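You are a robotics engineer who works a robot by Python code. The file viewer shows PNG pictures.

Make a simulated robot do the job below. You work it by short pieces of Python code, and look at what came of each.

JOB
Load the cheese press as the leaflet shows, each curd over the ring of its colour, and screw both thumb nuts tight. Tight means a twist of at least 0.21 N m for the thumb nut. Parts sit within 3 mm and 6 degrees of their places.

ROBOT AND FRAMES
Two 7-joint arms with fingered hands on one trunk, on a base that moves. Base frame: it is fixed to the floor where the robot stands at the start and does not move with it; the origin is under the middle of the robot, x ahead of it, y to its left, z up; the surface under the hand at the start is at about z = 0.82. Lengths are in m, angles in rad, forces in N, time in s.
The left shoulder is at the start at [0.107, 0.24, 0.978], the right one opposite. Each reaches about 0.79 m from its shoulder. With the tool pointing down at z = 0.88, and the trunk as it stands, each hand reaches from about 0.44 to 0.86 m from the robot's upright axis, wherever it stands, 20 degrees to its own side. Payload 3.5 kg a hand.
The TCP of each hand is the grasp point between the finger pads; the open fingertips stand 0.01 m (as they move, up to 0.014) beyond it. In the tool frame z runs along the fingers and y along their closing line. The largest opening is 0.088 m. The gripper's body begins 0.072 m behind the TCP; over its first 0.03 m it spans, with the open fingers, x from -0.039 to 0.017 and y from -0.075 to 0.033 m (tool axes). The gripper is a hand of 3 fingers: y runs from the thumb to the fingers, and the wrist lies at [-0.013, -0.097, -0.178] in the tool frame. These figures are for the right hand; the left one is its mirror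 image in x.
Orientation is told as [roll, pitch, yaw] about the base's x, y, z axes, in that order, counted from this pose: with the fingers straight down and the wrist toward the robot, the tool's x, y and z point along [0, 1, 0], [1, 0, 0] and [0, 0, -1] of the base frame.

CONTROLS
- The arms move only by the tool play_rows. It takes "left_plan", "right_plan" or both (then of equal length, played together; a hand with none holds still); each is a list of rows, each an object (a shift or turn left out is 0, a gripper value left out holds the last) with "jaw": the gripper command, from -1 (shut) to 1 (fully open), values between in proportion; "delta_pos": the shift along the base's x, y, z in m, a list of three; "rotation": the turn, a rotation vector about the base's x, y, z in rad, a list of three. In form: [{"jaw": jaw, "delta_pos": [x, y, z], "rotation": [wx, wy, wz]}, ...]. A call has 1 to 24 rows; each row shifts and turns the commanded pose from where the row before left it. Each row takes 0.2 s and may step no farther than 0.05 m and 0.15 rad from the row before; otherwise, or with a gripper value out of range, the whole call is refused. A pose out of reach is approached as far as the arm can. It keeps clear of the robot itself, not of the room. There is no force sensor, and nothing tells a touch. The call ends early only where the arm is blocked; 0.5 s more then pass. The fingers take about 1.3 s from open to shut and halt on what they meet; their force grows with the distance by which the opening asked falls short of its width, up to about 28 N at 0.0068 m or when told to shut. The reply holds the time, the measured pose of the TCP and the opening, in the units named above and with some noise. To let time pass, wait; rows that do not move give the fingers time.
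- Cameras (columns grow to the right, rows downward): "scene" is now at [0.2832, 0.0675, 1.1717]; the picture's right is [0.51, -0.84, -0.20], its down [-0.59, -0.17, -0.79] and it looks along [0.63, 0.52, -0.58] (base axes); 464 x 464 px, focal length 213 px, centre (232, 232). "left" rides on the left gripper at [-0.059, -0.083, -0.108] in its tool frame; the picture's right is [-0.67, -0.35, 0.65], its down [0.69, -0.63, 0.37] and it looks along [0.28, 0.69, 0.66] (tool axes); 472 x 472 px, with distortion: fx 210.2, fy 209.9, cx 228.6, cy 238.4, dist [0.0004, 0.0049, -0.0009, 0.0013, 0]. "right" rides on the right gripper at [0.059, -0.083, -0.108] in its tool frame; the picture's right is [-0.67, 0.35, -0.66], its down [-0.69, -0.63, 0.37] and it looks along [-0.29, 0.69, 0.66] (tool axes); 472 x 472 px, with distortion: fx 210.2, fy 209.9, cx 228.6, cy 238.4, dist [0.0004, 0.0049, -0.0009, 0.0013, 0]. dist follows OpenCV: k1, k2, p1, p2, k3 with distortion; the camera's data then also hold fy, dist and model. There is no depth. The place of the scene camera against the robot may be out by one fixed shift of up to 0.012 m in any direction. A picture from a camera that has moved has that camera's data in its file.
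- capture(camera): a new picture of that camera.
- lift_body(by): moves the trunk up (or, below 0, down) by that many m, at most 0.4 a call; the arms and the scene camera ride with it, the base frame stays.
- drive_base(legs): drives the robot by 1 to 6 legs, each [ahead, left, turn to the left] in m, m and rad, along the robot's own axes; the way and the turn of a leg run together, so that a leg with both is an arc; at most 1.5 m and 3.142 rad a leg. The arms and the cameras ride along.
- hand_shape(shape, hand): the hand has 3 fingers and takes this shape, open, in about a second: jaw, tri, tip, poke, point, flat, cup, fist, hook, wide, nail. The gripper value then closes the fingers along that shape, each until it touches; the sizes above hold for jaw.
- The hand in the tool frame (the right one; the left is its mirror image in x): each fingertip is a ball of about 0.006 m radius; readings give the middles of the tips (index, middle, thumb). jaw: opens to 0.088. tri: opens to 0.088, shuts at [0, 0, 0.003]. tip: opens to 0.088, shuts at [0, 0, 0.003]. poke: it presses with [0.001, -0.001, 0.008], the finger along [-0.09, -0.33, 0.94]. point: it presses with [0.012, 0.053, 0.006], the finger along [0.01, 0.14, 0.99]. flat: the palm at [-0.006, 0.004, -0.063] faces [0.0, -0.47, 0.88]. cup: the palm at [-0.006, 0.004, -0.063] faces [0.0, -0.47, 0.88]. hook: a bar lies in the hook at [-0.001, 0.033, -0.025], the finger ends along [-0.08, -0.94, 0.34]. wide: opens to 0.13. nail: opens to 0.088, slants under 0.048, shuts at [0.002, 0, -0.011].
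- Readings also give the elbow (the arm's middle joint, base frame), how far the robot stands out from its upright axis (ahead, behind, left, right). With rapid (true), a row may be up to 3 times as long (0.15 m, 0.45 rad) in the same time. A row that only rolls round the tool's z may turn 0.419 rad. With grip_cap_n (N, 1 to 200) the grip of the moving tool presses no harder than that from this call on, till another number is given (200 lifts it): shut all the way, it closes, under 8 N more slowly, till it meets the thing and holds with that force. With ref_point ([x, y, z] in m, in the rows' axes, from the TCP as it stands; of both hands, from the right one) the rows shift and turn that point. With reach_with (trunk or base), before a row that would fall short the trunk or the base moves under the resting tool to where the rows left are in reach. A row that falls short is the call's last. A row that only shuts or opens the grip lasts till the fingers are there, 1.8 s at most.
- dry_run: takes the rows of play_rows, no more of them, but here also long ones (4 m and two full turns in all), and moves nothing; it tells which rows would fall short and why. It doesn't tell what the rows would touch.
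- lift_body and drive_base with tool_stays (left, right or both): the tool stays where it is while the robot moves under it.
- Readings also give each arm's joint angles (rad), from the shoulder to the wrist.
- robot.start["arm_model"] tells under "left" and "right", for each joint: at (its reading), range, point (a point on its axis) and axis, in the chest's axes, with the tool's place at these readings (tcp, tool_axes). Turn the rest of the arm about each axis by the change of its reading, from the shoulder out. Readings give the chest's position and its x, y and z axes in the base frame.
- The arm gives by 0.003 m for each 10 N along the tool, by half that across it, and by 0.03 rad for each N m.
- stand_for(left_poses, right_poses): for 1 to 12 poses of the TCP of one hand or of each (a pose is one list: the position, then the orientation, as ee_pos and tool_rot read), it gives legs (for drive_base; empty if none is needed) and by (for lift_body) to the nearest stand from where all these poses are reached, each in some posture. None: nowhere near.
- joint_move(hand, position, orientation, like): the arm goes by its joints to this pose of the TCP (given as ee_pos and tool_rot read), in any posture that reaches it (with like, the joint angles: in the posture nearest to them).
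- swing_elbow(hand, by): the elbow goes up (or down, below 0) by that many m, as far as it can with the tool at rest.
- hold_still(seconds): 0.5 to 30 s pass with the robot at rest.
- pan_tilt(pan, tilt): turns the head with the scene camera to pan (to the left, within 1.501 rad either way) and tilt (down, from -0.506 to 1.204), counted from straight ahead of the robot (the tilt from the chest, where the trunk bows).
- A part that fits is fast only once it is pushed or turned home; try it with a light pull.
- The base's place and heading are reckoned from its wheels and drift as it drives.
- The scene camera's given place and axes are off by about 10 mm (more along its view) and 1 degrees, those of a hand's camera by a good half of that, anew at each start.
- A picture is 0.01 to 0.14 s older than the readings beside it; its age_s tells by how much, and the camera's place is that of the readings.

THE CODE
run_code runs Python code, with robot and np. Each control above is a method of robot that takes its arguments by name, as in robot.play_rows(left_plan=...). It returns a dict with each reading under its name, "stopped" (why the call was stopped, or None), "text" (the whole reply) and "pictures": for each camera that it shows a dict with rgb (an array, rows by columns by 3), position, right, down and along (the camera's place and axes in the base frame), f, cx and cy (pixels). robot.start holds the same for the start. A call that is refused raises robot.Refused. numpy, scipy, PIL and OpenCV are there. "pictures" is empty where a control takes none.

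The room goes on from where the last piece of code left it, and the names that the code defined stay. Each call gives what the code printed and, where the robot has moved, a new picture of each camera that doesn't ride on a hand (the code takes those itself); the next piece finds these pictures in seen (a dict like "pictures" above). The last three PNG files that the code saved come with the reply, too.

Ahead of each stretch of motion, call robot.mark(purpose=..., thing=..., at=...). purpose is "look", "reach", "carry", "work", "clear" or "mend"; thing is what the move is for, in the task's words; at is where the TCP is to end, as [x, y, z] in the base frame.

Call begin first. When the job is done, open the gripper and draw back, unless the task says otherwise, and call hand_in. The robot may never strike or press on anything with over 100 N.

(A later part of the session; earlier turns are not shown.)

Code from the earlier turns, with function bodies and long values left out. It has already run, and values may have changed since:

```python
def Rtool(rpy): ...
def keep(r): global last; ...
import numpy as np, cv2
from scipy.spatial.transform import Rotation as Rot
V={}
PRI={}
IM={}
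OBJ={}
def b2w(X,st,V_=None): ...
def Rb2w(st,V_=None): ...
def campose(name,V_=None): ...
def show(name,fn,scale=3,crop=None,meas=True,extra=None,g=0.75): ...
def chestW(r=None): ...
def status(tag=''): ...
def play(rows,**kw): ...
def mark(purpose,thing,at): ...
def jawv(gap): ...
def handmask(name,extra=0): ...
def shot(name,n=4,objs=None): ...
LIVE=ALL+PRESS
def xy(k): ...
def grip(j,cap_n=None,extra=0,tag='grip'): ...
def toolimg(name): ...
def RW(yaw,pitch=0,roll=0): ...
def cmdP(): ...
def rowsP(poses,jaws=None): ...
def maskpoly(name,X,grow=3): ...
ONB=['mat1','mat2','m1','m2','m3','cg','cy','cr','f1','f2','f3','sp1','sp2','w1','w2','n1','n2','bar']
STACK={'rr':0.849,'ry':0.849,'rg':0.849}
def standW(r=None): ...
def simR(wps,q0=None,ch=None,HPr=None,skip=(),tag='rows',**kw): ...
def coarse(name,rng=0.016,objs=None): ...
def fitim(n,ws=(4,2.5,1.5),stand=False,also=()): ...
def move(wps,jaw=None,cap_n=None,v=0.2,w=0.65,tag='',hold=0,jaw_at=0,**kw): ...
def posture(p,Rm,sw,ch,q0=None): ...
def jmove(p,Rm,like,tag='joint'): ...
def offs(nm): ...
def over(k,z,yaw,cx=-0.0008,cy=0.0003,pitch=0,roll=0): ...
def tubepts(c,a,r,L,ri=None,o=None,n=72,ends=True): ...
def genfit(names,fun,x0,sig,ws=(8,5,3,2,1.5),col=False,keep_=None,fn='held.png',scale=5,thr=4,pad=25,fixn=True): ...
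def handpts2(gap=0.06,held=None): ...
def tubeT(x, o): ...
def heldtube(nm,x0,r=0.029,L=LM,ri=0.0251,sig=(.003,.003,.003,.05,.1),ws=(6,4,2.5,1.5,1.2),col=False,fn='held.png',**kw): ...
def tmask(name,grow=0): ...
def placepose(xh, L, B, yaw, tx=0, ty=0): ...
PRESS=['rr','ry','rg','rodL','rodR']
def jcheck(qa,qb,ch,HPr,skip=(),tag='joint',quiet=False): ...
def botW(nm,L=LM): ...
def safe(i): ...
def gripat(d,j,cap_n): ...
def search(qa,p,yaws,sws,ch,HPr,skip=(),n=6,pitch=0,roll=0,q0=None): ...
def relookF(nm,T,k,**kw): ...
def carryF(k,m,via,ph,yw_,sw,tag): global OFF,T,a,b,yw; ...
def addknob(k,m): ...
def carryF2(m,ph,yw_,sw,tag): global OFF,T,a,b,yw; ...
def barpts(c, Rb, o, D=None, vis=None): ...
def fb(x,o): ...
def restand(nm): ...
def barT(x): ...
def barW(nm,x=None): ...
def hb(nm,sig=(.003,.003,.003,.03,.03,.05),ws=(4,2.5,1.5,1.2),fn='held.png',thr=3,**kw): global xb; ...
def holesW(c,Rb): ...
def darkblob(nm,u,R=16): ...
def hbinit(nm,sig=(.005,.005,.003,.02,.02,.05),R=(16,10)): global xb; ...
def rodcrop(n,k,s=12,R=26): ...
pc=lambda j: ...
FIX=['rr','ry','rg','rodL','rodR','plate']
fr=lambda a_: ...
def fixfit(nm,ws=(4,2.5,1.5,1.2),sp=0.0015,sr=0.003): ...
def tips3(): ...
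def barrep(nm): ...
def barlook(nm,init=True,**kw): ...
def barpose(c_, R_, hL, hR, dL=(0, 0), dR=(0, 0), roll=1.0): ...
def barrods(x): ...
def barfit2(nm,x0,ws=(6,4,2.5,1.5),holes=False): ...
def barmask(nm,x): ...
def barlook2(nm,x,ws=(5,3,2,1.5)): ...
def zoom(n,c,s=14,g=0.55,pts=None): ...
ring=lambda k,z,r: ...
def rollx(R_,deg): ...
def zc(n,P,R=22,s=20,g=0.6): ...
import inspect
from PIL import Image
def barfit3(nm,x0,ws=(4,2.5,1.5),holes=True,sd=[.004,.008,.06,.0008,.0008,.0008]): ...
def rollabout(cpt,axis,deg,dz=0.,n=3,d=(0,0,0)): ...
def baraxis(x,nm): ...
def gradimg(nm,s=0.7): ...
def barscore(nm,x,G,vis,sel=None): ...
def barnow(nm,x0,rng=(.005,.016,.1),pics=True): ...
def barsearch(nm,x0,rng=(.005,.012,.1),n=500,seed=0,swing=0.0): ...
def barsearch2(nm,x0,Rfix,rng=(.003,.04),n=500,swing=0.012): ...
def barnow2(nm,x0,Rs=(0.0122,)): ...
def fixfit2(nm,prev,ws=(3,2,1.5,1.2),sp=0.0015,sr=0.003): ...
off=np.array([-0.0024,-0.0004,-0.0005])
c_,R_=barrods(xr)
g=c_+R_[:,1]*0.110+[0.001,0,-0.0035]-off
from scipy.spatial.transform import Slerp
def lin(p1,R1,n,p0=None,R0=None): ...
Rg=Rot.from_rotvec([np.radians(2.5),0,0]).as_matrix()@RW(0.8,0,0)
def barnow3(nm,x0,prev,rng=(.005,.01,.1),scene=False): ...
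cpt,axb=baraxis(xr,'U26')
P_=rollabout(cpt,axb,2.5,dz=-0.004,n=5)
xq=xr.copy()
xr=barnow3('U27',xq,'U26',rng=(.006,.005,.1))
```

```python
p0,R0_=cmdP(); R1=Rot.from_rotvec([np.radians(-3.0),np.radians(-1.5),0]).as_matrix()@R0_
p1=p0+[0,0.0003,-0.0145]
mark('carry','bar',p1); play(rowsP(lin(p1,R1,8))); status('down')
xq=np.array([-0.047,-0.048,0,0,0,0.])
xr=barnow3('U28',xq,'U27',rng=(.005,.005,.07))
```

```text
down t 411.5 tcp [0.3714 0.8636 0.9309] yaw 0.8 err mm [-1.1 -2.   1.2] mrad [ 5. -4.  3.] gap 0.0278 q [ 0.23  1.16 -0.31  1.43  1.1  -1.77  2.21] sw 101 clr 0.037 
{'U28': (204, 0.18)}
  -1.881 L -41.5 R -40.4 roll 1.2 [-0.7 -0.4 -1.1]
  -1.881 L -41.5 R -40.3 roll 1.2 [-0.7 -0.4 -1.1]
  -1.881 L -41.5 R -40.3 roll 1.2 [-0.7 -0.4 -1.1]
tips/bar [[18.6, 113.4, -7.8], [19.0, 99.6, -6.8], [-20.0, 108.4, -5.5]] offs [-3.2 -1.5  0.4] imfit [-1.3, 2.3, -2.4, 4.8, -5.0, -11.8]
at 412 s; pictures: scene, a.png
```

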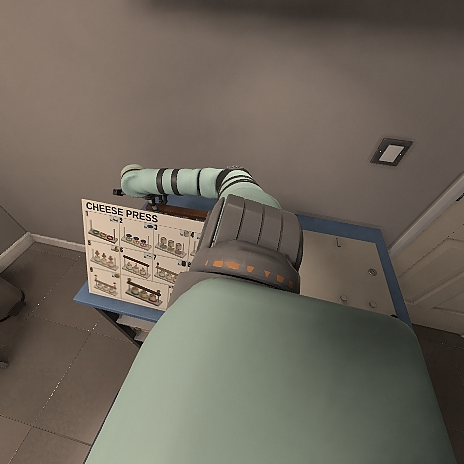

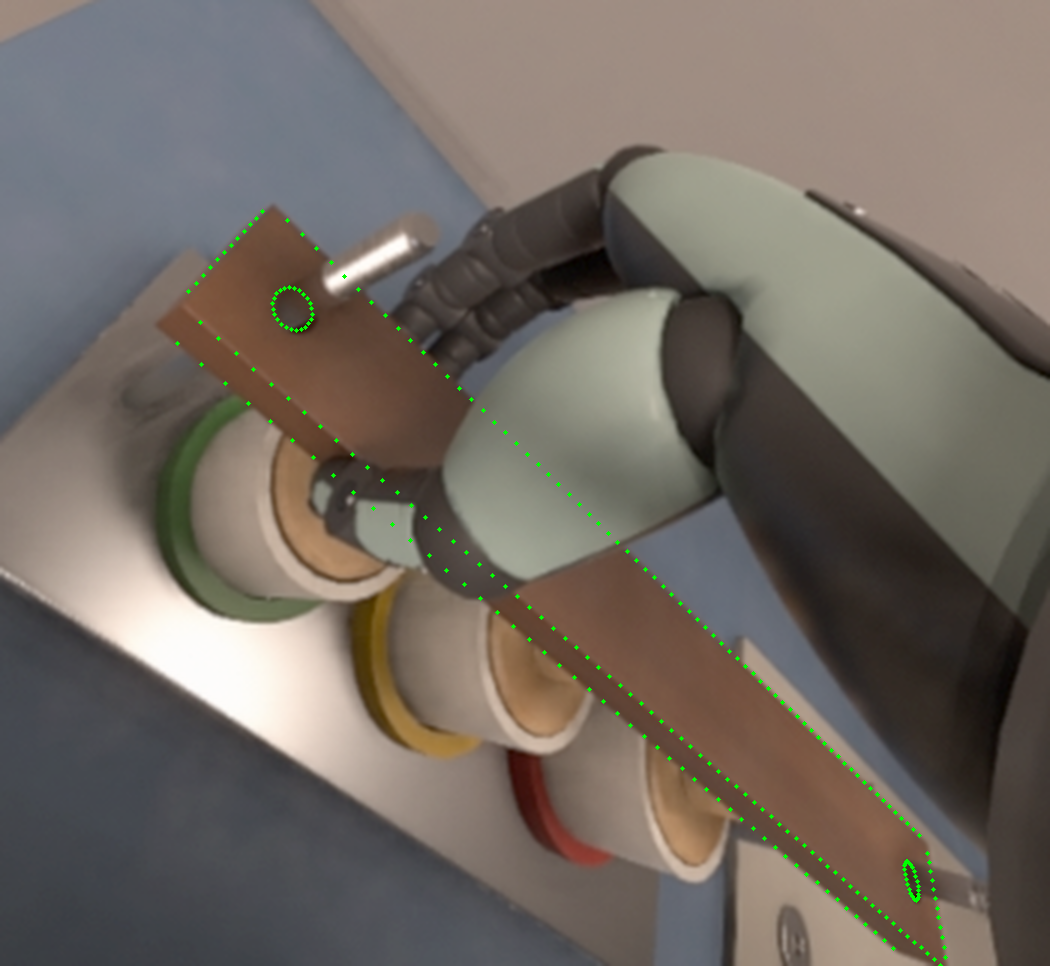

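```python
import os
import ast
SRC={}
for f in ['lib.py']+[f'lib{i}.py' for i in range(2,16)]:
    t=open(f).read()
    for nd in ast.parse(t).body:
        if isinstance(nd,ast.FunctionDef): SRC[nd.name]=(f,ast.get_source_segment(t,nd))
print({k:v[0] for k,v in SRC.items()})
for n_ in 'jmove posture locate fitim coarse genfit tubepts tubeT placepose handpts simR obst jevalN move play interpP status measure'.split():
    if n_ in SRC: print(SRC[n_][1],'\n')
```

```text
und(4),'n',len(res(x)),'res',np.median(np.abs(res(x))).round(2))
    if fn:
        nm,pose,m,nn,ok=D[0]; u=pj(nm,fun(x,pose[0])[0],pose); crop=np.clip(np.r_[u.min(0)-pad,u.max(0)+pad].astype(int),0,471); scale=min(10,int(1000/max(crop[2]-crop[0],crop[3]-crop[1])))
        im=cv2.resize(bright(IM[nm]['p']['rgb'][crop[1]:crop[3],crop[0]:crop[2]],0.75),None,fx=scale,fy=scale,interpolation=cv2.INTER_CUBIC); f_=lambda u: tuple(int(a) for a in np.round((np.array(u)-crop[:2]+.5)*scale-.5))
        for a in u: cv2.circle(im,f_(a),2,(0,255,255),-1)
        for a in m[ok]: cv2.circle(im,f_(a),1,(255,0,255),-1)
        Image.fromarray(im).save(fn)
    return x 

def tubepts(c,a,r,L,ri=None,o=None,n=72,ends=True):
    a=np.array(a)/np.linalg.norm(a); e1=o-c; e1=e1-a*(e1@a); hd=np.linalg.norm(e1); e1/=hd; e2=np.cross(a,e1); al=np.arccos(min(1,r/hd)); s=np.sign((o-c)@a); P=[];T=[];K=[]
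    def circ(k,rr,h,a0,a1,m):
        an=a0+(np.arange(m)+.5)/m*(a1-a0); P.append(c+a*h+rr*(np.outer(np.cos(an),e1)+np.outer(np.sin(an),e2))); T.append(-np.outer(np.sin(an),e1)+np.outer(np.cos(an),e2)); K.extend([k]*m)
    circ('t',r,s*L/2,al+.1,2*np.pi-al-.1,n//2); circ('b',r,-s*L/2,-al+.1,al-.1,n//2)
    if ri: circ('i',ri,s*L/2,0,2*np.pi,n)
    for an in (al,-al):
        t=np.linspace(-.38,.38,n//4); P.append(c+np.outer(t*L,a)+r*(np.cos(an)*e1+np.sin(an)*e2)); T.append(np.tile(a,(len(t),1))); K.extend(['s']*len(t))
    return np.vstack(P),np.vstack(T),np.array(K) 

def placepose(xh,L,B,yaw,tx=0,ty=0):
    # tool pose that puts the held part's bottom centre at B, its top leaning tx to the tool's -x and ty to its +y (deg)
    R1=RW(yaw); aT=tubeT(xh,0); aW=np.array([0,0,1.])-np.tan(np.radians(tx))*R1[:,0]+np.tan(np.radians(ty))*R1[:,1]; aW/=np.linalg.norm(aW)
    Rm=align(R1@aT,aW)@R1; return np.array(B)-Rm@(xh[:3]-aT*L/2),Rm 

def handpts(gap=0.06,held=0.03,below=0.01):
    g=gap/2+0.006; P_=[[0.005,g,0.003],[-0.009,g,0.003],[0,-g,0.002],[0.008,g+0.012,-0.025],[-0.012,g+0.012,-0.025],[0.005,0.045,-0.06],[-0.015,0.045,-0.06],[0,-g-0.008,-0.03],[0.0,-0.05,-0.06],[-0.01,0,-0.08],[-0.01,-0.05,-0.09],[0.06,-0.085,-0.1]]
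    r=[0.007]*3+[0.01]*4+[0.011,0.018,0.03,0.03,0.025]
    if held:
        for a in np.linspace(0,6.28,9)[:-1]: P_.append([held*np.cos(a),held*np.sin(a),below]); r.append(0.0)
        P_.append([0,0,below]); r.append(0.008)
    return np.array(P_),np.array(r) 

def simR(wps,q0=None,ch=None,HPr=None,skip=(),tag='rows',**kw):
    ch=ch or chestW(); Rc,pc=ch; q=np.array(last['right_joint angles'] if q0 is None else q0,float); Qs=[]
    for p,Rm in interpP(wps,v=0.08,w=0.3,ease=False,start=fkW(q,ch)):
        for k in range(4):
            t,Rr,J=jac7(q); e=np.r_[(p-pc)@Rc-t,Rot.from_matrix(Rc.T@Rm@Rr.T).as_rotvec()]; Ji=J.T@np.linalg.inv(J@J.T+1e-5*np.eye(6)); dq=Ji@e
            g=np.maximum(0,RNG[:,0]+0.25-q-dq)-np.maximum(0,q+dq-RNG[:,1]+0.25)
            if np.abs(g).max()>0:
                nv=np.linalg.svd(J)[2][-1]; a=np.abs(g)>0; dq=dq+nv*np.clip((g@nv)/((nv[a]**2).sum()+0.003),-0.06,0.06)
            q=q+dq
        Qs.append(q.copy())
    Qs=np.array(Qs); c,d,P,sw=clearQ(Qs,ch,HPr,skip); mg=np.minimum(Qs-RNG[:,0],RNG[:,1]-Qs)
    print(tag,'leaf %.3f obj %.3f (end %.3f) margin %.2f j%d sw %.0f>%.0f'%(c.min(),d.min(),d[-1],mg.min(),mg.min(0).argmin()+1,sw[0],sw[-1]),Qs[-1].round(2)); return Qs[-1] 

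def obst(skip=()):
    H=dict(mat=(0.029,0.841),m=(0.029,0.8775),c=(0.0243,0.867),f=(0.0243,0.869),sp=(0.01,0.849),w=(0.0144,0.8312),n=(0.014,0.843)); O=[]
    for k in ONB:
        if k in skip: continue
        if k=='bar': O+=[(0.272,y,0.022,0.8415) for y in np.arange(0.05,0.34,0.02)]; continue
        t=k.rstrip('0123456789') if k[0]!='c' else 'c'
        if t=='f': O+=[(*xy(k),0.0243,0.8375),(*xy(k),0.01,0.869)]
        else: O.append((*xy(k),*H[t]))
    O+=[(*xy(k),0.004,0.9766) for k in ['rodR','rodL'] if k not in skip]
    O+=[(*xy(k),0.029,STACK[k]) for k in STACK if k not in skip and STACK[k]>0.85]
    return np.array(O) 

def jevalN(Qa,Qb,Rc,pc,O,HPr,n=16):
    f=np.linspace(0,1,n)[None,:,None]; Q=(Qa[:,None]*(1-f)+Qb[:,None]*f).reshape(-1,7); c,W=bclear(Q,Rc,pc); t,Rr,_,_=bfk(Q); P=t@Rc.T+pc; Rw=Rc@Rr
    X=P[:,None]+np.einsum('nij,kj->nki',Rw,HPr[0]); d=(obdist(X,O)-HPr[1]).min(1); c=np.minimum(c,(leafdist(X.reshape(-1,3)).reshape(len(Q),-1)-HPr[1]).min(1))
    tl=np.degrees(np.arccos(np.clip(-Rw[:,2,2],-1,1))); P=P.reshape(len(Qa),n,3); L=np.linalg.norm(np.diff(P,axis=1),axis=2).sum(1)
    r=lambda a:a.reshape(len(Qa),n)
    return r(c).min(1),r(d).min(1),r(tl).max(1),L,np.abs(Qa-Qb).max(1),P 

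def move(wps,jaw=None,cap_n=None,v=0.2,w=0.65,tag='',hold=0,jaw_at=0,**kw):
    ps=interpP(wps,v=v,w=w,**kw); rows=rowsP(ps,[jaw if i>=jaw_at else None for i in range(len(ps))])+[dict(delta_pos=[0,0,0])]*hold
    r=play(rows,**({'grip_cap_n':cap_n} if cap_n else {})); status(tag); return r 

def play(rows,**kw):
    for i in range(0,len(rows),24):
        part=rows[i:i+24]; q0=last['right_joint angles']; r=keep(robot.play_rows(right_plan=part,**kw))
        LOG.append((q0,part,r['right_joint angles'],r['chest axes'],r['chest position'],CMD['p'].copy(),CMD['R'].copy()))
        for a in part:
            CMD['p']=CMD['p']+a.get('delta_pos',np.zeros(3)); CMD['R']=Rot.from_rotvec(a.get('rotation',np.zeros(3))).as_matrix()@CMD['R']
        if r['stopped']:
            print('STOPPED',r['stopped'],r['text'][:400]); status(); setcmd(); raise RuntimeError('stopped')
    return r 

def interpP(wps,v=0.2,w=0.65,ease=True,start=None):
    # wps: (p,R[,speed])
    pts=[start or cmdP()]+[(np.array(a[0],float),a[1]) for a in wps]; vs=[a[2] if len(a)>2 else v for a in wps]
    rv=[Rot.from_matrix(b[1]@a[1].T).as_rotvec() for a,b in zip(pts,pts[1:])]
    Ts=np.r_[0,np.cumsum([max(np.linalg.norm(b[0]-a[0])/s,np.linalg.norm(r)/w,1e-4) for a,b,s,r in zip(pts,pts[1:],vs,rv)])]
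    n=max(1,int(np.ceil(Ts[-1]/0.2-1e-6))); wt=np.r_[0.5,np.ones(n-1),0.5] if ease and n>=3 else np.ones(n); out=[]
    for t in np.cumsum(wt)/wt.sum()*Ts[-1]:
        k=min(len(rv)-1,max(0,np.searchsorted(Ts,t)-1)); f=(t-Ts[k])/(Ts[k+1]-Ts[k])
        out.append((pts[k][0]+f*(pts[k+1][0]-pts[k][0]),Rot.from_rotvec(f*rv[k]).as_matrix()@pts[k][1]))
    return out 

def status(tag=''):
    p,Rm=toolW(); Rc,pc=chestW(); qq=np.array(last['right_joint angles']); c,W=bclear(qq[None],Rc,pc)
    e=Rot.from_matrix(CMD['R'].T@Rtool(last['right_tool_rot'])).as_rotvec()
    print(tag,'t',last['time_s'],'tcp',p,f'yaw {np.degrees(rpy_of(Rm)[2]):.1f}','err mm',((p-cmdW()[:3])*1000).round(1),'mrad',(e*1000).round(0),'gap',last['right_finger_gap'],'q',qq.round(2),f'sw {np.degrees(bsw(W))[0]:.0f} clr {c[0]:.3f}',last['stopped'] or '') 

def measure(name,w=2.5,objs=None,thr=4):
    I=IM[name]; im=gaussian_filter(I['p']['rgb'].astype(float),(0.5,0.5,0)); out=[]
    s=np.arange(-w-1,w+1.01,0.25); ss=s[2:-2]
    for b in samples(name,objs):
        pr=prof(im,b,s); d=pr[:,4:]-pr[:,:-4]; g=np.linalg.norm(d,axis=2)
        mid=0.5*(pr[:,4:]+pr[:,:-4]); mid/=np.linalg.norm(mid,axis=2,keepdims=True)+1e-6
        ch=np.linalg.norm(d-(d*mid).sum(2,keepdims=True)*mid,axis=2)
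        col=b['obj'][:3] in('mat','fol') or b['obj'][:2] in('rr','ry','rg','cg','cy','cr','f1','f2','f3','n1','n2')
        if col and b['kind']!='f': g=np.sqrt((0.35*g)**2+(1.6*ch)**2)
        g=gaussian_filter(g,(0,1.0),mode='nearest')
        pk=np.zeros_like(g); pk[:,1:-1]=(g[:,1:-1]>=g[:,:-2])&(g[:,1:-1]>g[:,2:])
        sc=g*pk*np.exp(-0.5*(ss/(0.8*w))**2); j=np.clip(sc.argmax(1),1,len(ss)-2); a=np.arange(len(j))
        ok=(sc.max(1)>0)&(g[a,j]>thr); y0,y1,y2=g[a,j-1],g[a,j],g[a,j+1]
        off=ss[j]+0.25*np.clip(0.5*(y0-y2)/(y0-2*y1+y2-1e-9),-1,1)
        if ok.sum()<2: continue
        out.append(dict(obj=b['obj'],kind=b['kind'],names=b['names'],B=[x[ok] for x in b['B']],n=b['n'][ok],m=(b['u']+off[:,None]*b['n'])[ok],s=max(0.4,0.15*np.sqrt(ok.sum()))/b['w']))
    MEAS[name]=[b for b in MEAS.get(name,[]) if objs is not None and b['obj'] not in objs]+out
at 412 s; pictures: none, as the robot has not moved
```

```python
def kinpose(nm):
    r=IM[nm]['r']; st=IM[nm]['st']; return b2w(r['right_ee_pos'],st),Rb2w(st)@Rtool(r['right_tool_rot'])
rows=[]
for nm in ('U12','U13','U14','U17','U18','U19','U20','U21','U23','U26','U27','U28'):
    pt,Rt=toolimg(nm); pk,Rk=kinpose(nm); rv=Rot.from_matrix(Rk@Rt.T).as_rotvec(); rows.append(np.r_[pk-pt,rv,pt]); print(nm,((pk-pt)*1000).round(1),(rv*1000).round(1))
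for k in PRESS: print(k,[(c.get('x'),c.get('y'),c.get('line')) for c in OBJ[k]])
```

```text
U12 [-1.3  0.2 -0.7] [-3.2 -1.  -2.1]
U13 [-1.2  0.2 -0.8] [-3.1 -1.  -2.2]
U14 [-1.5 -1.2  0.7] [ 3.   1.4 -3.1]
U17 [1.2 0.9 1. ] [  2.6  -3.7 -12.4]
U18 [3.8 1.  1.3] [ -0.6  -2.3 -11.2]
U19 [3.  0.8 0.5] [ -1.6  -3.3 -12. ]
U20 [1.8 0.4 0.3] [  1.4  -5.5 -12.9]
U21 [2.8 0.2 0.3] [ -0.5  -7.8 -11.5]
U23 [3.  0.9 0.4] [ -0.3  -6.2 -12.3]
U26 [2.9 0.6 0.7] [  0.7  -1.7 -12.4]
U27 [ 2.5 -0.1  0.3] [  3.   -2.8 -12.6]
U28 [ 2.1 -0.5  0.8] [ -0.4  -1.6 -14.2]
rr [('rr_x', 'rr_y', None)]
ry [('ry_x', 'ry_y', None)]
rg [('rg_x', 'rg_y', None)]
rodL [('rodL_x', 'rodL_y', None), ('rodL_x', 'rodL_y', None)]
rodR [('rodR_x', 'rodR_y', None), ('rodR_x', 'rodR_y', None)]
mg [('mg_x', 'mg_y', None)]
mr [('mr_x', 'mr_y', None)]
my [('my_x', 'my_y', None)]
fg [('fg_x', 'fg_y', None)]
fy [('fy_x', 'fy_y', None)]
fr [('fr_x', 'fr_y', None)]
plate [(None, None, (('pc0_x', 'pc0_y', 'base_z'), ('pc1_x', 'pc1_y', 'base_z'))), (None, None, (('pc1_x', 'pc1_y', 'base_z'), ('pc2_x', 'pc2_y', 'base_z'))), (None, None, (('pc2_x', 'pc2_y', 'base_z'), ('pc3_x', 'pc3_y', 'base_z')))]
at 412 s; pictures: none, as the robot has not moved
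```

```python
def shiftpress(dx,dy,th,at):
    Rm=np.array([[np.cos(th),-np.sin(th)],[np.sin(th),np.cos(th)]])
    for k in ['rr','ry','rg','rodL','rodR','mg','mr','my','fg','fy','fr','pc0','pc1','pc2','pc3']:
        q_=Rm@(xy(k)-at)+at+[dx,dy]
        for a,v in zip('xy',q_): V[f'{k}_{a}']=v; PRI[f'{k}_{a}']=(v,PRI[f'{k}_{a}'][1])
shiftpress(0.0036,0.0005,-0.010,np.array([0.368,0.86]))
print(xy('rodL'),xy('rodR'))
# bar as obstacle
def obst(skip=()):
    H=dict(sp=(0.01,0.849),w=(0.0147,0.8312),n=(0.014,0.843)); O=[]
    for k in ONB:
        if k not in skip: O.append((*xy(k),*H[k.rstrip('0123456789')]))
    O+=[(*xy(k),0.004,0.9766) for k in ['rodR','rodL'] if k not in skip]
    O+=[(*xy(k),0.029,0.89) for k in STACK]
    if 'bar' not in skip:
        for t in np.linspace(0,1,15): O.append((*(xy('rodL')*t+xy('rodR')*(1-t)),0.019,0.934))
    return np.array(O)
ch=chestW(); HO=handpts2(0.045)
p0,R0_=cmdP(); up=[(p0+[0,0,0.03],RW(0.8,2,0)),(np.array([0.372,0.85,1.02]),RW(0,4,0))]
qa=simR(up,HPr=HO,skip=('bar','rodL'))
out=search(qa,np.r_[xy('sp1'),0.90],range(-60,21,10),range(90,171,10),ch,HO)
```

```text
[0.3731 0.897 ] [0.3776 0.6158]
rows leaf 0.044 obj 0.045 (end 0.118) margin 0.72 j7 sw 101>99 [ 0.19  1.33 -0.17  1.59  1.41 -1.97  2.28]
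   20 150 -3.82 {'leaf': -0.009, 'obj': -0.007, 'wall': 0.174, 'tilt': 25.582, 'dev': 0.058, 'dq': 2.216, 'len': 0.567, 'mg': 0.389} [-0.46 -0.01  1.58  1.89  1.17 -1.52  0.07]
   -60 140 -4.30 {'leaf': -0.008, 'obj': -0.011, 'wall': 0.187, 'tilt': 14.601, 'dev': 0.06, 'dq': 1.268, 'len': 0.528, 'mg': 0.575} [-0.56  0.18  1.1   1.94  0.72 -2.17  2.17]
   20 140 -4.64 {'leaf': -0.004, 'obj': -0.01, 'wall': 0.188, 'tilt': 26.82, 'dev': 0.08, 'dq': 2.147, 'len': 0.57, 'mg': 0.4} [-0.6  -0.    1.42  1.89  1.17 -1.39  0.13]
   10 150 -4.74 {'leaf': -0.013, 'obj': -0.007, 'wall': 0.173, 'tilt': 25.525, 'dev': 0.059, 'dq': 2.014, 'len': 0.572, 'mg': 0.365} [-0.46 -0.04  1.54  1.94  1.02 -1.48  0.27]
   -60 150 -4.77 {'leaf': -0.014, 'obj': -0.011, 'wall': 0.173, 'tilt': 16.238, 'dev': 0.055, 'dq': 1.398, 'len': 0.53, 'mg': 0.522} [-0.43  0.12  1.23  1.94  0.59 -2.15  2.  ]
   20 160 -4.78 {'leaf': -0.012, 'obj': -0.002, 'wall': 0.158, 'tilt': 24.284, 'dev': 0.045, 'dq': 2.286, 'len': 0.577, 'mg': 0.402} [-0.32  0.    1.73  1.89  1.15 -1.65 -0.  ]
at 412 s; pictures: none, as the robot has not moved
```

```python
for wp in ([0.385,0.70,1.03],[0.385,0.60,1.03],[0.40,0.85,1.06]):
    print(wp)
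    qa=simR([up[0],(np.array([0.372,0.86,1.0]),RW(0,4,0)),(np.array(wp),RW(-5,6,0))],HPr=HO,skip=('bar','rodL'))
    out=search(qa,np.r_[xy('sp1'),0.91],range(-60,21,10),range(110,171,10),ch,HO,n=3)
qa=simR([up[0],(np.array([0.372,0.86,1.0]),RW(0,4,0)),(np.array([0.385,0.6,1.02]),RW(-15,6,0)),(np.r_[xy('sp1'),0.91],RW(-30))],HPr=HO,skip=('bar','rodL'))
```

```text
[0.385, 0.7, 1.03]
rows leaf 0.044 obj 0.045 (end 0.083) margin 0.44 j1 sw 102>87 [-0.72  1.38  0.53  1.92  1.47 -1.82  2.29]
   -60 140 9.02 {'leaf': 0.078, 'obj': 0.038, 'wall': 0.144, 'tilt': 10.131, 'dev': 0.067, 'dq': 1.194, 'len': 0.381, 'mg': 0.552} [-0.57  0.19  1.11  1.96  0.76 -2.22  2.19]
   -60 150 8.97 {'leaf': 0.073, 'obj': 0.054, 'wall': 0.131, 'tilt': 13.6, 'dev': 0.086, 'dq': 1.252, 'len': 0.407, 'mg': 0.532} [-0.44  0.13  1.24  1.96  0.62 -2.2   2.02]
   -50 150 8.95 {'leaf': 0.074, 'obj': 0.054, 'wall': 0.133, 'tilt': 14.093, 'dev': 0.083, 'dq': 1.301, 'len': 0.404, 'mg': 0.482} [-0.45  0.08  1.27  2.    0.57 -2.03  1.76]
[0.385, 0.6, 1.03]
rows leaf 0.044 obj 0.045 (end 0.051) margin 0.25 j1 sw 102>99 [-0.9   1.01  0.81  2.09  1.38 -1.9   2.07]
   -60 120 9.41 {'leaf': 0.094, 'obj': 0.047, 'wall': 0.172, 'tilt': 6.017, 'dev': 0.033, 'dq': 0.658, 'len': 0.265, 'mg': 0.353} [-0.8   0.35  0.88  1.95  0.97 -2.17  2.47]
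   -50 120 9.38 {'leaf': 0.093, 'obj': 0.047, 'wall': 0.172, 'tilt': 6.017, 'dev': 0.032, 'dq': 0.712, 'len': 0.265, 'mg': 0.33} [-0.82  0.29  0.9   1.99  0.85 -2.    2.21]
   -60 130 9.35 {'leaf': 0.094, 'obj': 0.049, 'wall': 0.165, 'tilt': 6.017, 'dev': 0.044, 'dq': 0.744, 'len': 0.274, 'mg': 0.464} [-0.69  0.26  0.99  1.96  0.87 -2.21  2.34]
[0.4, 0.85, 1.06]
rows leaf 0.043 obj 0.045 (end 0.159) margin 0.73 j7 sw 101>101 [ 0.26  1.38 -0.14  1.47  1.53 -2.05  2.27]
   -60 140 -3.18 {'leaf': -0.003, 'obj': -0.007, 'wall': 0.174, 'tilt': 15.432, 'dev': 0.081, 'dq': 1.247, 'len': 0.554, 'mg': 0.552} [-0.57  0.19  1.11  1.96  0.76 -2.22  2.19]
   20 150 -3.28 {'leaf': -0.006, 'obj': -0.006, 'wall': 0.174, 'tilt': 27.717, 'dev': 0.083, 'dq': 2.172, 'len': 0.592, 'mg': 0.397} [-0.47 -0.    1.58  1.92  1.19 -1.56  0.1 ]
   10 140 -3.54 {'leaf': -0.004, 'obj': -0.007, 'wall': 0.174, 'tilt': 27.963, 'dev': 0.107, 'dq': 1.88, 'len': 0.602, 'mg': 0.388} [-0.61 -0.01  1.39  1.97  1.04 -1.41  0.39]
rows leaf 0.044 obj 0.037 (end 0.054) margin 0.25 j1 sw 102>114 [-0.9   0.22  0.9   2.03  0.73 -1.63  1.74]
at 412 s; pictures: none, as the robot has not moved
```

```python
mark('clear','bar',[0.372,0.86,1.0]); grip(jawv(0.044),25)
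mark('reach','spacer',np.r_[xy('sp1'),0.845])
move([up[0],(np.array([0.372,0.86,1.0]),RW(0,4,0)),(np.array([0.385,0.66,1.025]),RW(-8,6,0),0.25)],v=0.14,tag='along')
shot('U29'); xq=np.array([-0.047,-0.047,0,0,0,0.]); barmask('U29',xq); fixfit('U29'); x_,P=barsearch('U29',xq,(.004,.004,.05),n=300)
print(offs('U29'),[round(float(V.get(f'iU29_{i}',0))*1000,1) for i in range(6)])
o,Rc_=campose('U29'); P=P[(P-o)@Rc_[:,2]>0.03]
Image.fromarray(zoom('U29',(0,0,472,472),2,0.7,pts=P[::3])).save('a.png')
ch=chestW(); qa=np.array(last['right_joint angles'])
out=search(qa,np.r_[xy('sp1'),0.895],range(-60,1,10),range(110,161,10),ch,HO,n=12)
```

```text
grip t 412.9 tcp [0.3708 0.8641 0.9326] yaw 0.8 err mm [-1.7 -1.6  2.9] mrad [ 5. -2.  3.] gap 0.0426 q [ 0.23  1.16 -0.31  1.43  1.11 -1.77  2.21] sw 101 clr 0.038 
   tips [[0.0046, 0.0268, 0.0027], [-0.0096, 0.0276, 0.0037], [-0.0001, -0.0288, 0.0017]]
along t 415.5 tcp [0.3834 0.6543 1.0271] yaw -8.2 err mm [-1.6 -5.7  2.1] mrad [ 0. -1.  3.] gap 0.0429 q [-0.87  1.27  0.66  1.99  1.44 -1.81  2.29] sw 88 clr 0.108 
{'U29': (133, 0.27)}
  -1.491 L -42.7 R -45.6 roll 1.2 [-0.6  0.6 -0.2]
  -1.491 L -42.8 R -45.6 roll 1.2 [-0.5  0.7 -0.2]
  -1.491 L -42.5 R -45.6 roll 1.2 [-0.6  0.6 -0.2]
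(array([ 0.001 , -0.0056,  0.0004]), array([-0.0019,  0.0007,  0.0003])) [-0.3, -0.2, 0.7, 0.5, -0.6, -1.5]
   -60 140 9.10 {'leaf': 0.087, 'obj': 0.04, 'wall': 0.142, 'tilt': 10.055, 'dev': 0.075, 'dq': 1.095, 'len': 0.354, 'mg': 0.581} [-0.56  0.18  1.09  1.92  0.7  -2.15  2.16]
   -50 140 9.08 {'leaf': 0.088, 'obj': 0.04, 'wall': 0.143, 'tilt': 10.389, 'dev': 0.072, 'dq': 1.147, 'len': 0.351, 'mg': 0.529} [-0.57  0.13  1.11  1.96  0.62 -1.97  1.9 ]
   -40 140 9.05 {'leaf': 0.091, 'obj': 0.04, 'wall': 0.143, 'tilt': 10.839, 'dev': 0.069, 'dq': 1.195, 'len': 0.348, 'mg': 0.48} [-0.59  0.08  1.14  1.99  0.58 -1.81  1.65]
   -60 150 9.04 {'leaf': 0.081, 'obj': 0.04, 'wall': 0.129, 'tilt': 13.654, 'dev': 0.094, 'dq': 1.154, 'len': 0.384, 'mg': 0.521} [-0.43  0.12  1.22  1.92  0.57 -2.12  2.  ]
   -30 140 9.04 {'leaf': 0.095, 'obj': 0.04, 'wall': 0.144, 'tilt': 11.36, 'dev': 0.066, 'dq': 1.238, 'len': 0.346, 'mg': 0.438} [-0.59  0.04  1.18  2.    0.59 -1.66  1.39]
   -20 140 9.02 {'leaf': 0.101, 'obj': 0.04, 'wall': 0.145, 'tilt': 11.845, 'dev': 0.064, 'dq': 1.271, 'len': 0.343, 'mg': 0.405} [-0.6   0.    1.23  2.    0.64 -1.53  1.13]
   -50 150 9.02 {'leaf': 0.084, 'obj': 0.04, 'wall': 0.13, 'tilt': 13.977, 'dev': 0.091, 'dq': 1.204, 'len': 0.381, 'mg': 0.472} [-0.44  0.07  1.25  1.96  0.52 -1.96  1.74]
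   -40 150 9.00 {'leaf': 0.089, 'obj': 0.04, 'wall': 0.132, 'tilt': 14.328, 'dev': 0.088, 'dq': 1.248, 'len': 0.378, 'mg': 0.427} [-0.45  0.03  1.29  1.99  0.51 -1.8   1.49]
   -30 150 8.98 {'leaf': 0.095, 'obj': 0.04, 'wall': 0.133, 'tilt': 14.618, 'dev': 0.085, 'dq': 1.285, 'len': 0.376, 'mg': 0.391} [-0.45 -0.01  1.33  2.01  0.54 -1.67  1.23]
   -60 160 8.98 {'leaf': 0.072, 'obj': 0.04, 'wall': 0.115, 'tilt': 17.996, 'dev': 0.117, 'dq': 1.195, 'len': 0.427, 'mg': 0.481} [-0.29  0.08  1.36  1.93  0.42 -2.07  1.82]
   -20 150 8.97 {'leaf': 0.101, 'obj': 0.04, 'wall': 0.134, 'tilt': 14.712, 'dev': 0.083, 'dq': 1.311, 'len': 0.375, 'mg': 0.365} [-0.45 -0.04  1.38  2.01  0.61 -1.57  0.98]
   -50 160 8.96 {'leaf': 0.077, 'obj': 0.04, 'wall': 0.116, 'tilt': 18.261, 'dev': 0.114, 'dq': 1.241, 'len': 0.425, 'mg': 0.435} [-0.3   0.03  1.39  1.97  0.41 -1.92  1.57]
at 416 s; pictures: scene, a.png
```

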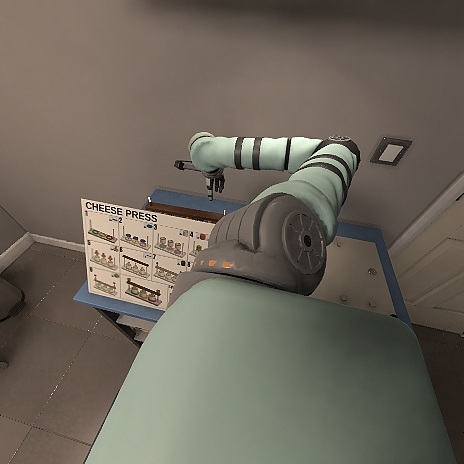

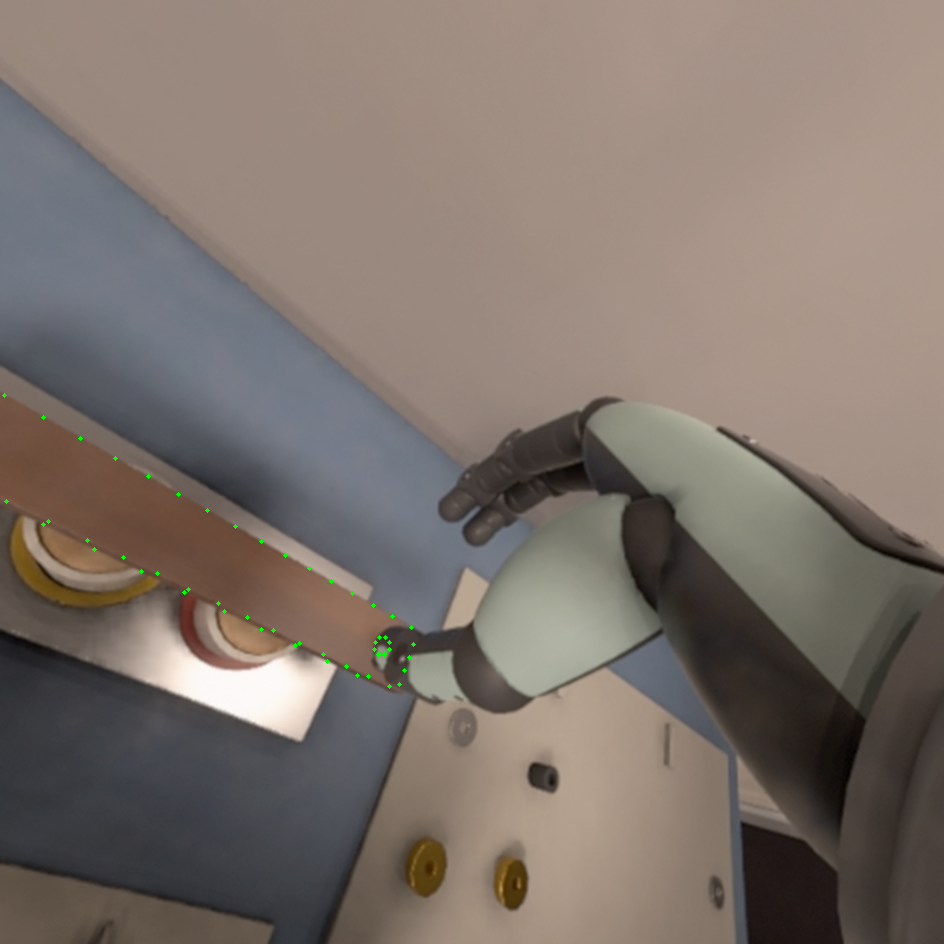

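```python
pa=np.r_[xy('sp1'),0.885]; qb,ok=posture(pa,RW(-40),135,ch); i=jcheck(qa,qb,ch,HO); safe(i)
jmove(pa,RW(-40),qb)
shot('V1',objs=ONB+FIX); barmask('V1',np.array([-0.047,-0.047,0,0,0,0.])); coarse('V1',0.006); fitim('V1',(4,2.5,1.5),True); print(standW(),offs('V1')); show('V1','a.png',2)
Image.fromarray(zc('V1',np.r_[xy('sp1'),0.84],28,16,0.6)).save('b.png')
```

```text
joint leaf 0.090 obj 0.031 wall 0.146 tilt 10 len 0.34 dev 0.063 dq 1.17 zmin 0.885 zmax 1.026 margin 0.51 [-0.64  0.11  1.06  1.96  0.59 -1.77  1.71]
joint t 417.6 tcp [0.3634 0.3765 0.885 ] yaw -40.0 err mm [-2.3 -0.5  0. ] mrad [ 2.  3. -0.] gap 0.0429 q [-0.73  0.15  0.98  1.94  0.63 -1.73  1.79] sw 126 clr 0.108 
Traceback (most recent call last):
  File "code302", line 4, in <module>
    shot('V1',objs=ONB+FIX); barmask('V1',np.array([-0.047,-0.047,0,0,0,0.])); coarse('V1',0.006); fitim('V1',(4,2.5,1.5),True); print(standW(),offs('V1')); show('V1','a.png',2)
                             ~~~~~~~^^^^^^^^^^^^^^^^^^^^^^^^^^^^^^^^^^^^^^^^^
  File "code250", line 2, in barmask
    c_,R_=barrods(x); handmask(nm); P=barpts(c_,R_,campose(nm)[0])[0]; o,Rc_=campose(nm); P=P[(P-o)@Rc_[:,2]>0.03]; maskpoly(nm,P,3)
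                                                                                                                    ~~~~~~~~^^^^^^^^
  File "code99", line 2, in maskpoly
    u=pj(name,X); h=ConvexHull(u).vertices; m=np.zeros((472,472),np.uint8); cv2.fillConvexPoly(m,np.round(u[h]).astype(np.int32),1)
                    ~~~~~~~~~~^^^
ValueError: No points given
at 418 s; pictures: scene
```

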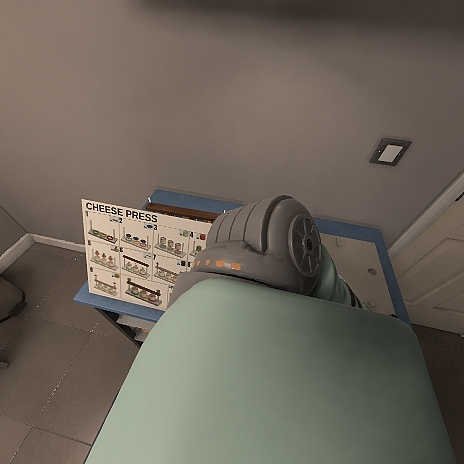

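```python
def barmask(nm,x):
    c_,R_=barrods(x); handmask(nm); P=barpts(c_,R_,campose(nm)[0])[0]; o,Rc_=campose(nm); P=P[(P-o)@Rc_[:,2]>0.03]
    if len(P)>8: maskpoly(nm,P,3)
XB=np.array([-0.0476,-0.047,0,0,0,0.])
handmask('V1'); show('V1','a.png',2)
x=genfit(['V1'],lambda x,o:tubepts(np.r_[x[:2],(x[3]+x[4])/2],[0,0,1.],x[2],x[4]-x[3],x[5],o,n=48),[*xy('sp1'),0.0099,0.8297,0.8481,0.0045],[.004,.004,.001,.0005,.002,.001],ws=(6,4,2.5,1.5),fn='b.png')
print(xy('sp1'))
```

```text
fit [0.3646 0.3773 0.0098 0.8296 0.849  0.0046] sd [0.0001 0.0004 0.0001 0.0005 0.0007 0.0001] n 120 res 0.06
[0.3657 0.3771]
at 418 s; pictures: a.png, b.png
```

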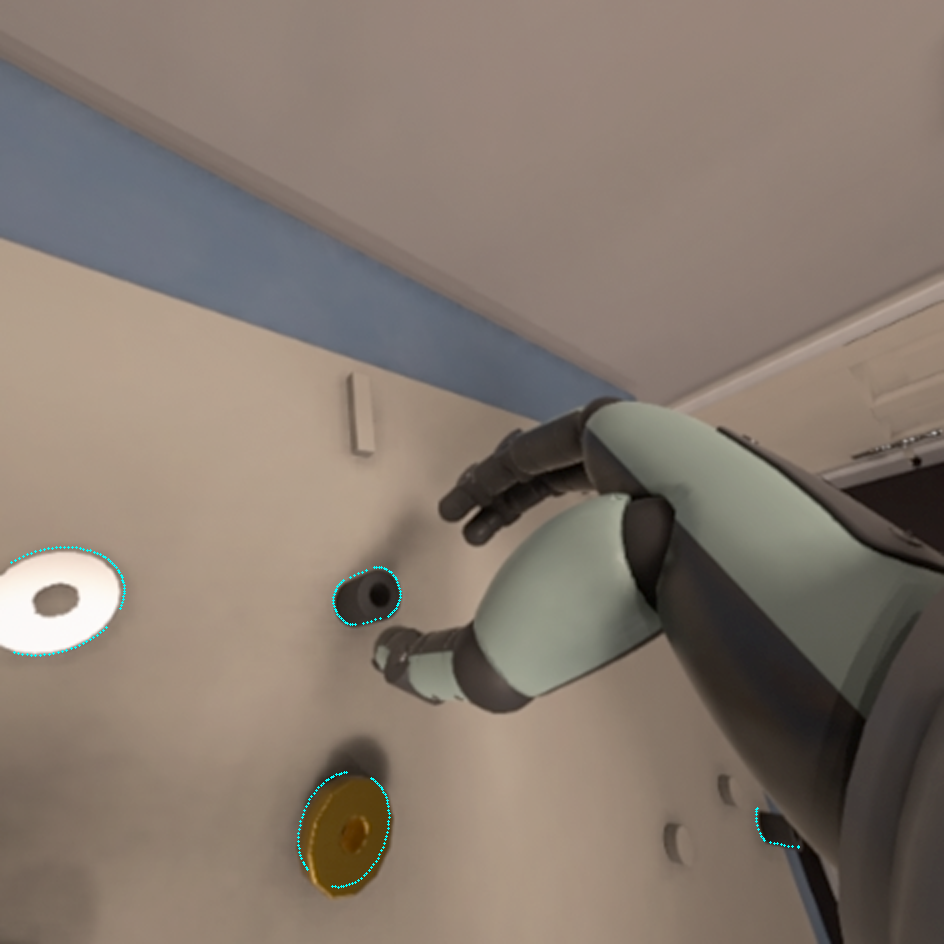

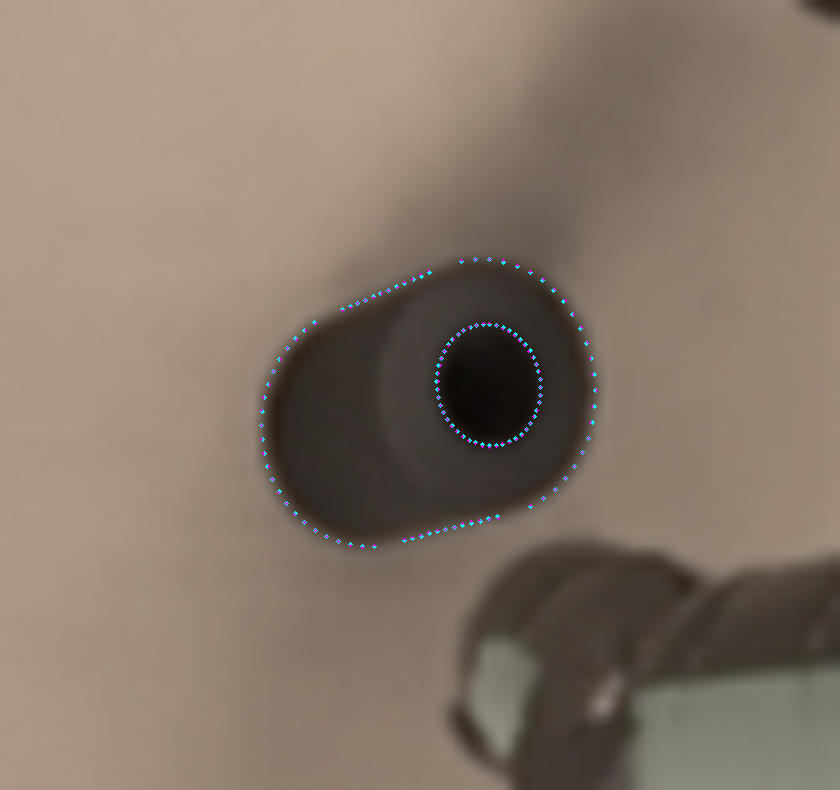

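```python
V['sp1_x'],V['sp1_y']=x[0],x[1]; V['sp_z0']=0.8296; V['sp_z1']=0.849; V['sp_r']=0.0098
LS,RS,RIS=0.0194,0.0098,0.0046
OFF=np.array([-0.001,0,0])
pg,Rg=over('sp1',0.8440,-40,cx=-0.0012,cy=-0.0005)
mark('reach','spacer',pg)
move([(pg+[0,0,0.028],Rg),(pg,Rg)],jaw=jawv(0.034),v=0.06,tag='round')
def spfit(nm,k,fn='b.png',z0=0.8296):
    tmask(nm)
    x=genfit([nm],lambda x,o:tubepts(np.r_[x[:2],x[2]+LS/2],[0,0,1.],RS,LS,RIS,o,n=48),[*xy(k),z0],[.003,.003,.001],ws=(5,3,2,1.5),fn=fn)
    pt,Rt=toolimg(nm); c=(np.r_[x[:2],x[2]+LS/2]-pt)@Rt; print('centre in tool mm',(c*1000).round(1)); return c
shot('V2',objs=ONB); c=spfit('V2','sp1')
```

```text
round t 419.6 tcp [0.3661 0.3783 0.8461] yaw -39.9 err mm [-0.6  0.4  2.1] mrad [-1.  1. -1.] gap 0.0318 q [-0.7   0.15  0.92  1.83  0.51 -1.59  1.78] sw 126 clr 0.113 
fit [0.364  0.3769 0.8298] sd [0.0002 0.0006 0.0006] n 109 res 0.22
centre in tool mm [-2.7 -1.6  6.2]
at 420 s; pictures: scene, b.png
```

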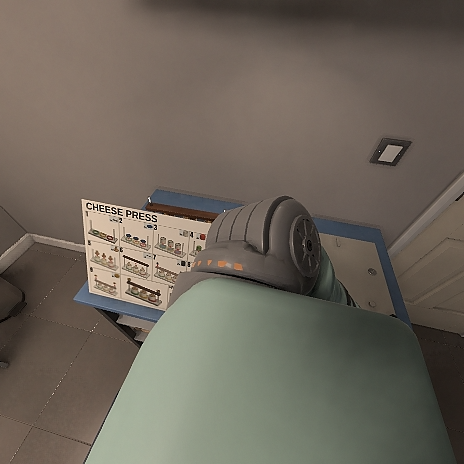

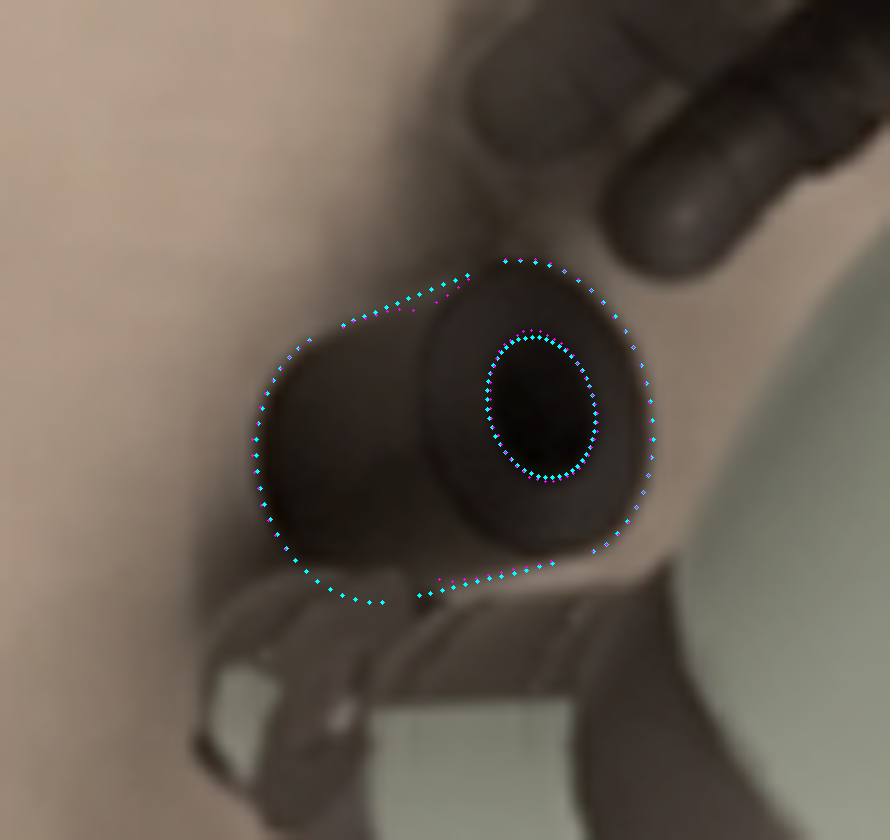

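```python
gripat(c-[-0.0012,-0.0005,0.0048],-1,5)
p0,R0_=cmdP(); mark('carry','spacer',np.r_[xy('rodL'),0.95])
move([(p0+[0,0,0.012],R0_,0.04),(p0+[0,0,0.05],R0_)],v=0.1,tag='lifted')
ONB.remove('sp1'); LIVE.remove('sp1')
shot('V3',objs=ONB); tmask('V3')
xh=heldtube('V3',np.array([-0.0012,-0.0005,0.0048,0,0]),r=RS,L=LS,ri=RIS,sig=(.002,.002,.002,.1,.1),ws=(4,2.5,1.5,1.2),fn='b.png')
```

```text
grip t 421.0 tcp [0.3651 0.3779 0.8426] yaw -39.9 err mm [ 0.2  0.4 -0. ] mrad [-1.  1. -1.] gap 0.0106 q [-0.7   0.14  0.92  1.83  0.51 -1.58  1.78] sw 125 clr 0.113 
   tips [[0.0054, 0.0091, 0.0042], [-0.0107, 0.0138, 0.0026], [0.0002, -0.0134, 0.0027]]
lifted t 422.4 tcp [0.3655 0.3775 0.8924] yaw -39.8 err mm [ 0.6  0.1 -0.2] mrad [-1.  1. -3.] gap 0.0097 q [-0.71  0.14  1.01  1.97  0.64 -1.76  1.78] sw 128 clr 0.105 
fit [-0.0032 -0.0008  0.0035  0.0276  0.0069] sd [0.0005 0.0008 0.001  0.0237 0.0151] n 101 res 0.14
  tool mm [-3.2 -0.8  3.5] tilt [1.6 0.4]
at 422 s; pictures: scene, b.png
```

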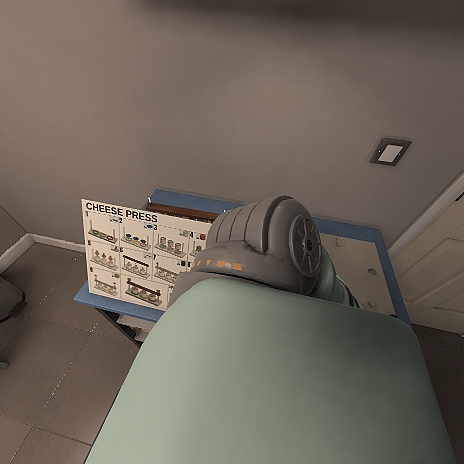

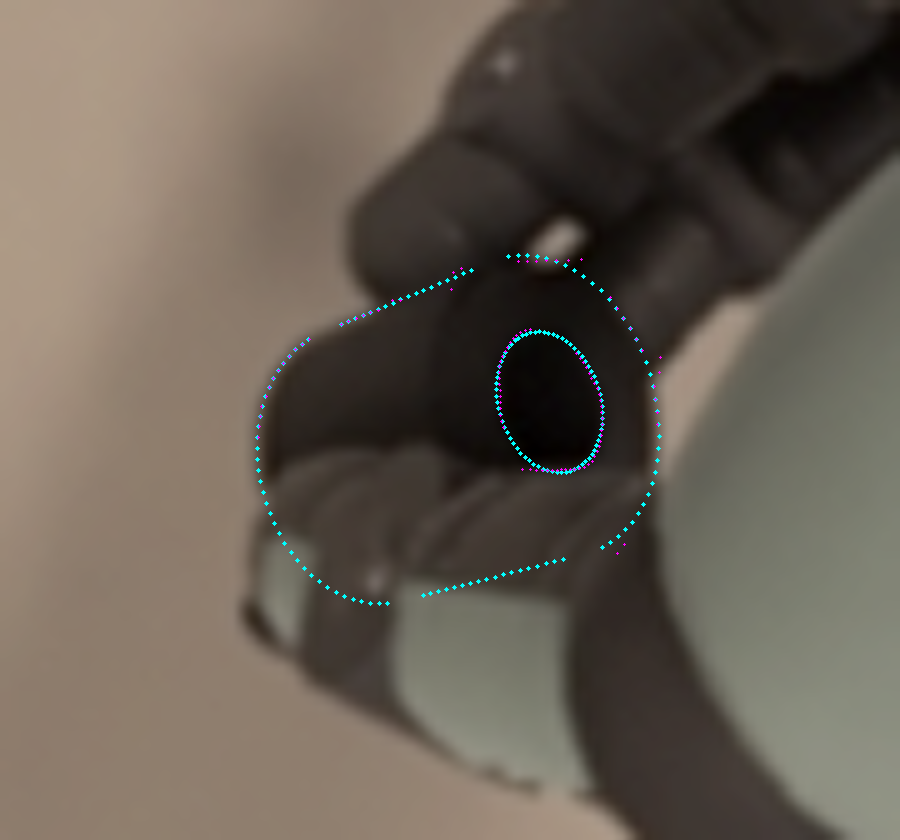

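```python
HS=handpts2(0.012,np.array([[-0.003+0.01*np.cos(a),0.01*np.sin(a),0.0135] for a in np.arange(0,6.2,0.8)]))
ch=chestW(); qa=np.array(last['right_joint angles'])
wp=np.array([0.385,0.69,1.03]); out=search(qa,wp,[-10,0],[85,92,100],ch,HS,n=4)
T=np.r_[xy('rodL'),V['tip_z']]
pp,Rp=placepose(xh,LS,T+[0,0,0.012],0); print(pp,Rp.round(3))
for sc,y,s_,qb,i in out[:3]:
    simR([(pp+[0,0,0.035],Rp),(pp,Rp),(pp-[0,0,0.05],Rp)],q0=qb,HPr=HS,skip=('rodL','bar'))
```

```text
0 85 9.01 {'leaf': 0.082, 'obj': 0.038, 'wall': 0.15, 'tilt': 8.858, 'dev': 0.06, 'dq': 1.236, 'len': 0.373, 'mg': 0.333} [-0.82  1.38  0.55  2.    1.31 -1.73  2.27]
   0 92 6.78 {'leaf': 0.073, 'obj': 0.027, 'wall': 0.156, 'tilt': 7.893, 'dev': 0.05, 'dq': 1.148, 'len': 0.364, 'mg': 0.426} [-0.73  1.29  0.54  2.    1.3  -1.83  2.24]
   -10 85 6.49 {'leaf': 0.074, 'obj': 0.026, 'wall': 0.156, 'tilt': 9.232, 'dev': 0.051, 'dq': 1.272, 'len': 0.365, 'mg': 0.418} [-0.73  1.42  0.48  1.97  1.42 -1.89  2.5 ]
   0 100 4.00 {'leaf': 0.064, 'obj': 0.017, 'wall': 0.163, 'tilt': 6.945, 'dev': 0.043, 'dq': 1.048, 'len': 0.359, 'mg': 0.504} [-0.63  1.19  0.55  2.01  1.29 -1.94  2.2 ]
[0.3738 0.9002 1.0004] [[ 0.     1.     0.028]
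 [ 1.     0.    -0.007]
 [-0.007  0.028 -1.   ]]
rows leaf 0.037 obj 0.050 (end 0.050) margin 0.39 j1 sw 82>101 [ 0.43  1.15 -0.47  1.31  1.11 -1.79  2.24]
rows leaf 0.037 obj 0.050 (end 0.050) margin 0.48 j1 sw 90>104 [ 0.41  1.11 -0.4   1.31  1.07 -1.82  2.21]
rows leaf 0.037 obj 0.050 (end 0.050) margin 0.48 j1 sw 82>102 [ 0.42  1.13 -0.44  1.31  1.09 -1.8   2.23]
at 422 s; pictures: none, as the robot has not moved
```

```python
xh[3:]*=0.3
pp,Rp=placepose(xh,LS,T+[0,0,0.012],0)
sc,y,s_,qb,i=out[0]; safe(i); jmove(wp,RW(y),qb)
move([(pp+[0,-0.02,0.036],Rp),(pp+[0,0,0.034],Rp,0.06),(pp,Rp,0.05)],v=0.22,tag='hover')
def pressfit(nm,extra=None):
    # pose of the picture from the press, with the bar (seated) and the held part masked
    barmask(nm,XB)
    if extra is not None: maskpoly(nm,extra,3)
    fixfit(nm,ws=(5,3,2,1.5))
def heldpts(nm,r,L):
    pt,Rt=toolimg(nm); return tubepts(pt+Rt@xh[:3],Rt@tubeT(xh,0),r,L,None,campose(nm)[0])[0]
shot('V4',objs=PRESS); pressfit('V4',heldpts('V4',RS,LS)); print(offs('V4'),[round(float(V.get(f'iV4_{i}',0))*1000,1) for i in range(6)])
show('V4','a.png',3,(60,150,400,472))
tmask('V4'); xh=heldtube('V4',xh,r=RS,L=LS,ri=RIS,sig=(.001,.001,.0005,.04,.04),ws=(3,2,1.5,1.2),fn='b.png')
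b,a=botW('V4',LS); print('bottom - tip',((b-T)*1000).round(1),a.round(3))
```

```text
joint t 425.2 tcp [0.3837 0.6897 1.0302] yaw 0.0 err mm [-1.3 -0.3  0.2] mrad [ 1. -2. -0.] gap 0.0097 q [-0.82  1.36  0.56  2.    1.31 -1.74  2.26] sw 85 clr 0.086 
hover t 428.6 tcp [0.3743 0.8994 1.0014] yaw -0.3 err mm [ 0.4 -0.7  1. ] mrad [-1.  1.  5.] gap 0.009 q [ 0.42  1.24 -0.4   1.41  1.25 -1.91  2.26] sw 101 clr 0.063 
{'V4': (152, 0.37)}
(array([0.0004, 0.001 , 0.0025]), array([ 0.0015, -0.0011,  0.0003])) [-1.1, -1.0, -2.9, 4.9, -1.4, -2.6]
fit [-0.0036 -0.0009  0.0034  0.0157 -0.0059] sd [0.0002 0.0004 0.0004 0.021  0.0128] n 95 res 0.11
  tool mm [-3.6 -0.9  3.4] tilt [ 0.9 -0.3]
bottom - tip [ 0.3  0.6 14.5] [0.006 0.006 1.   ]
at 429 s; pictures: scene, a.png, b.png
```

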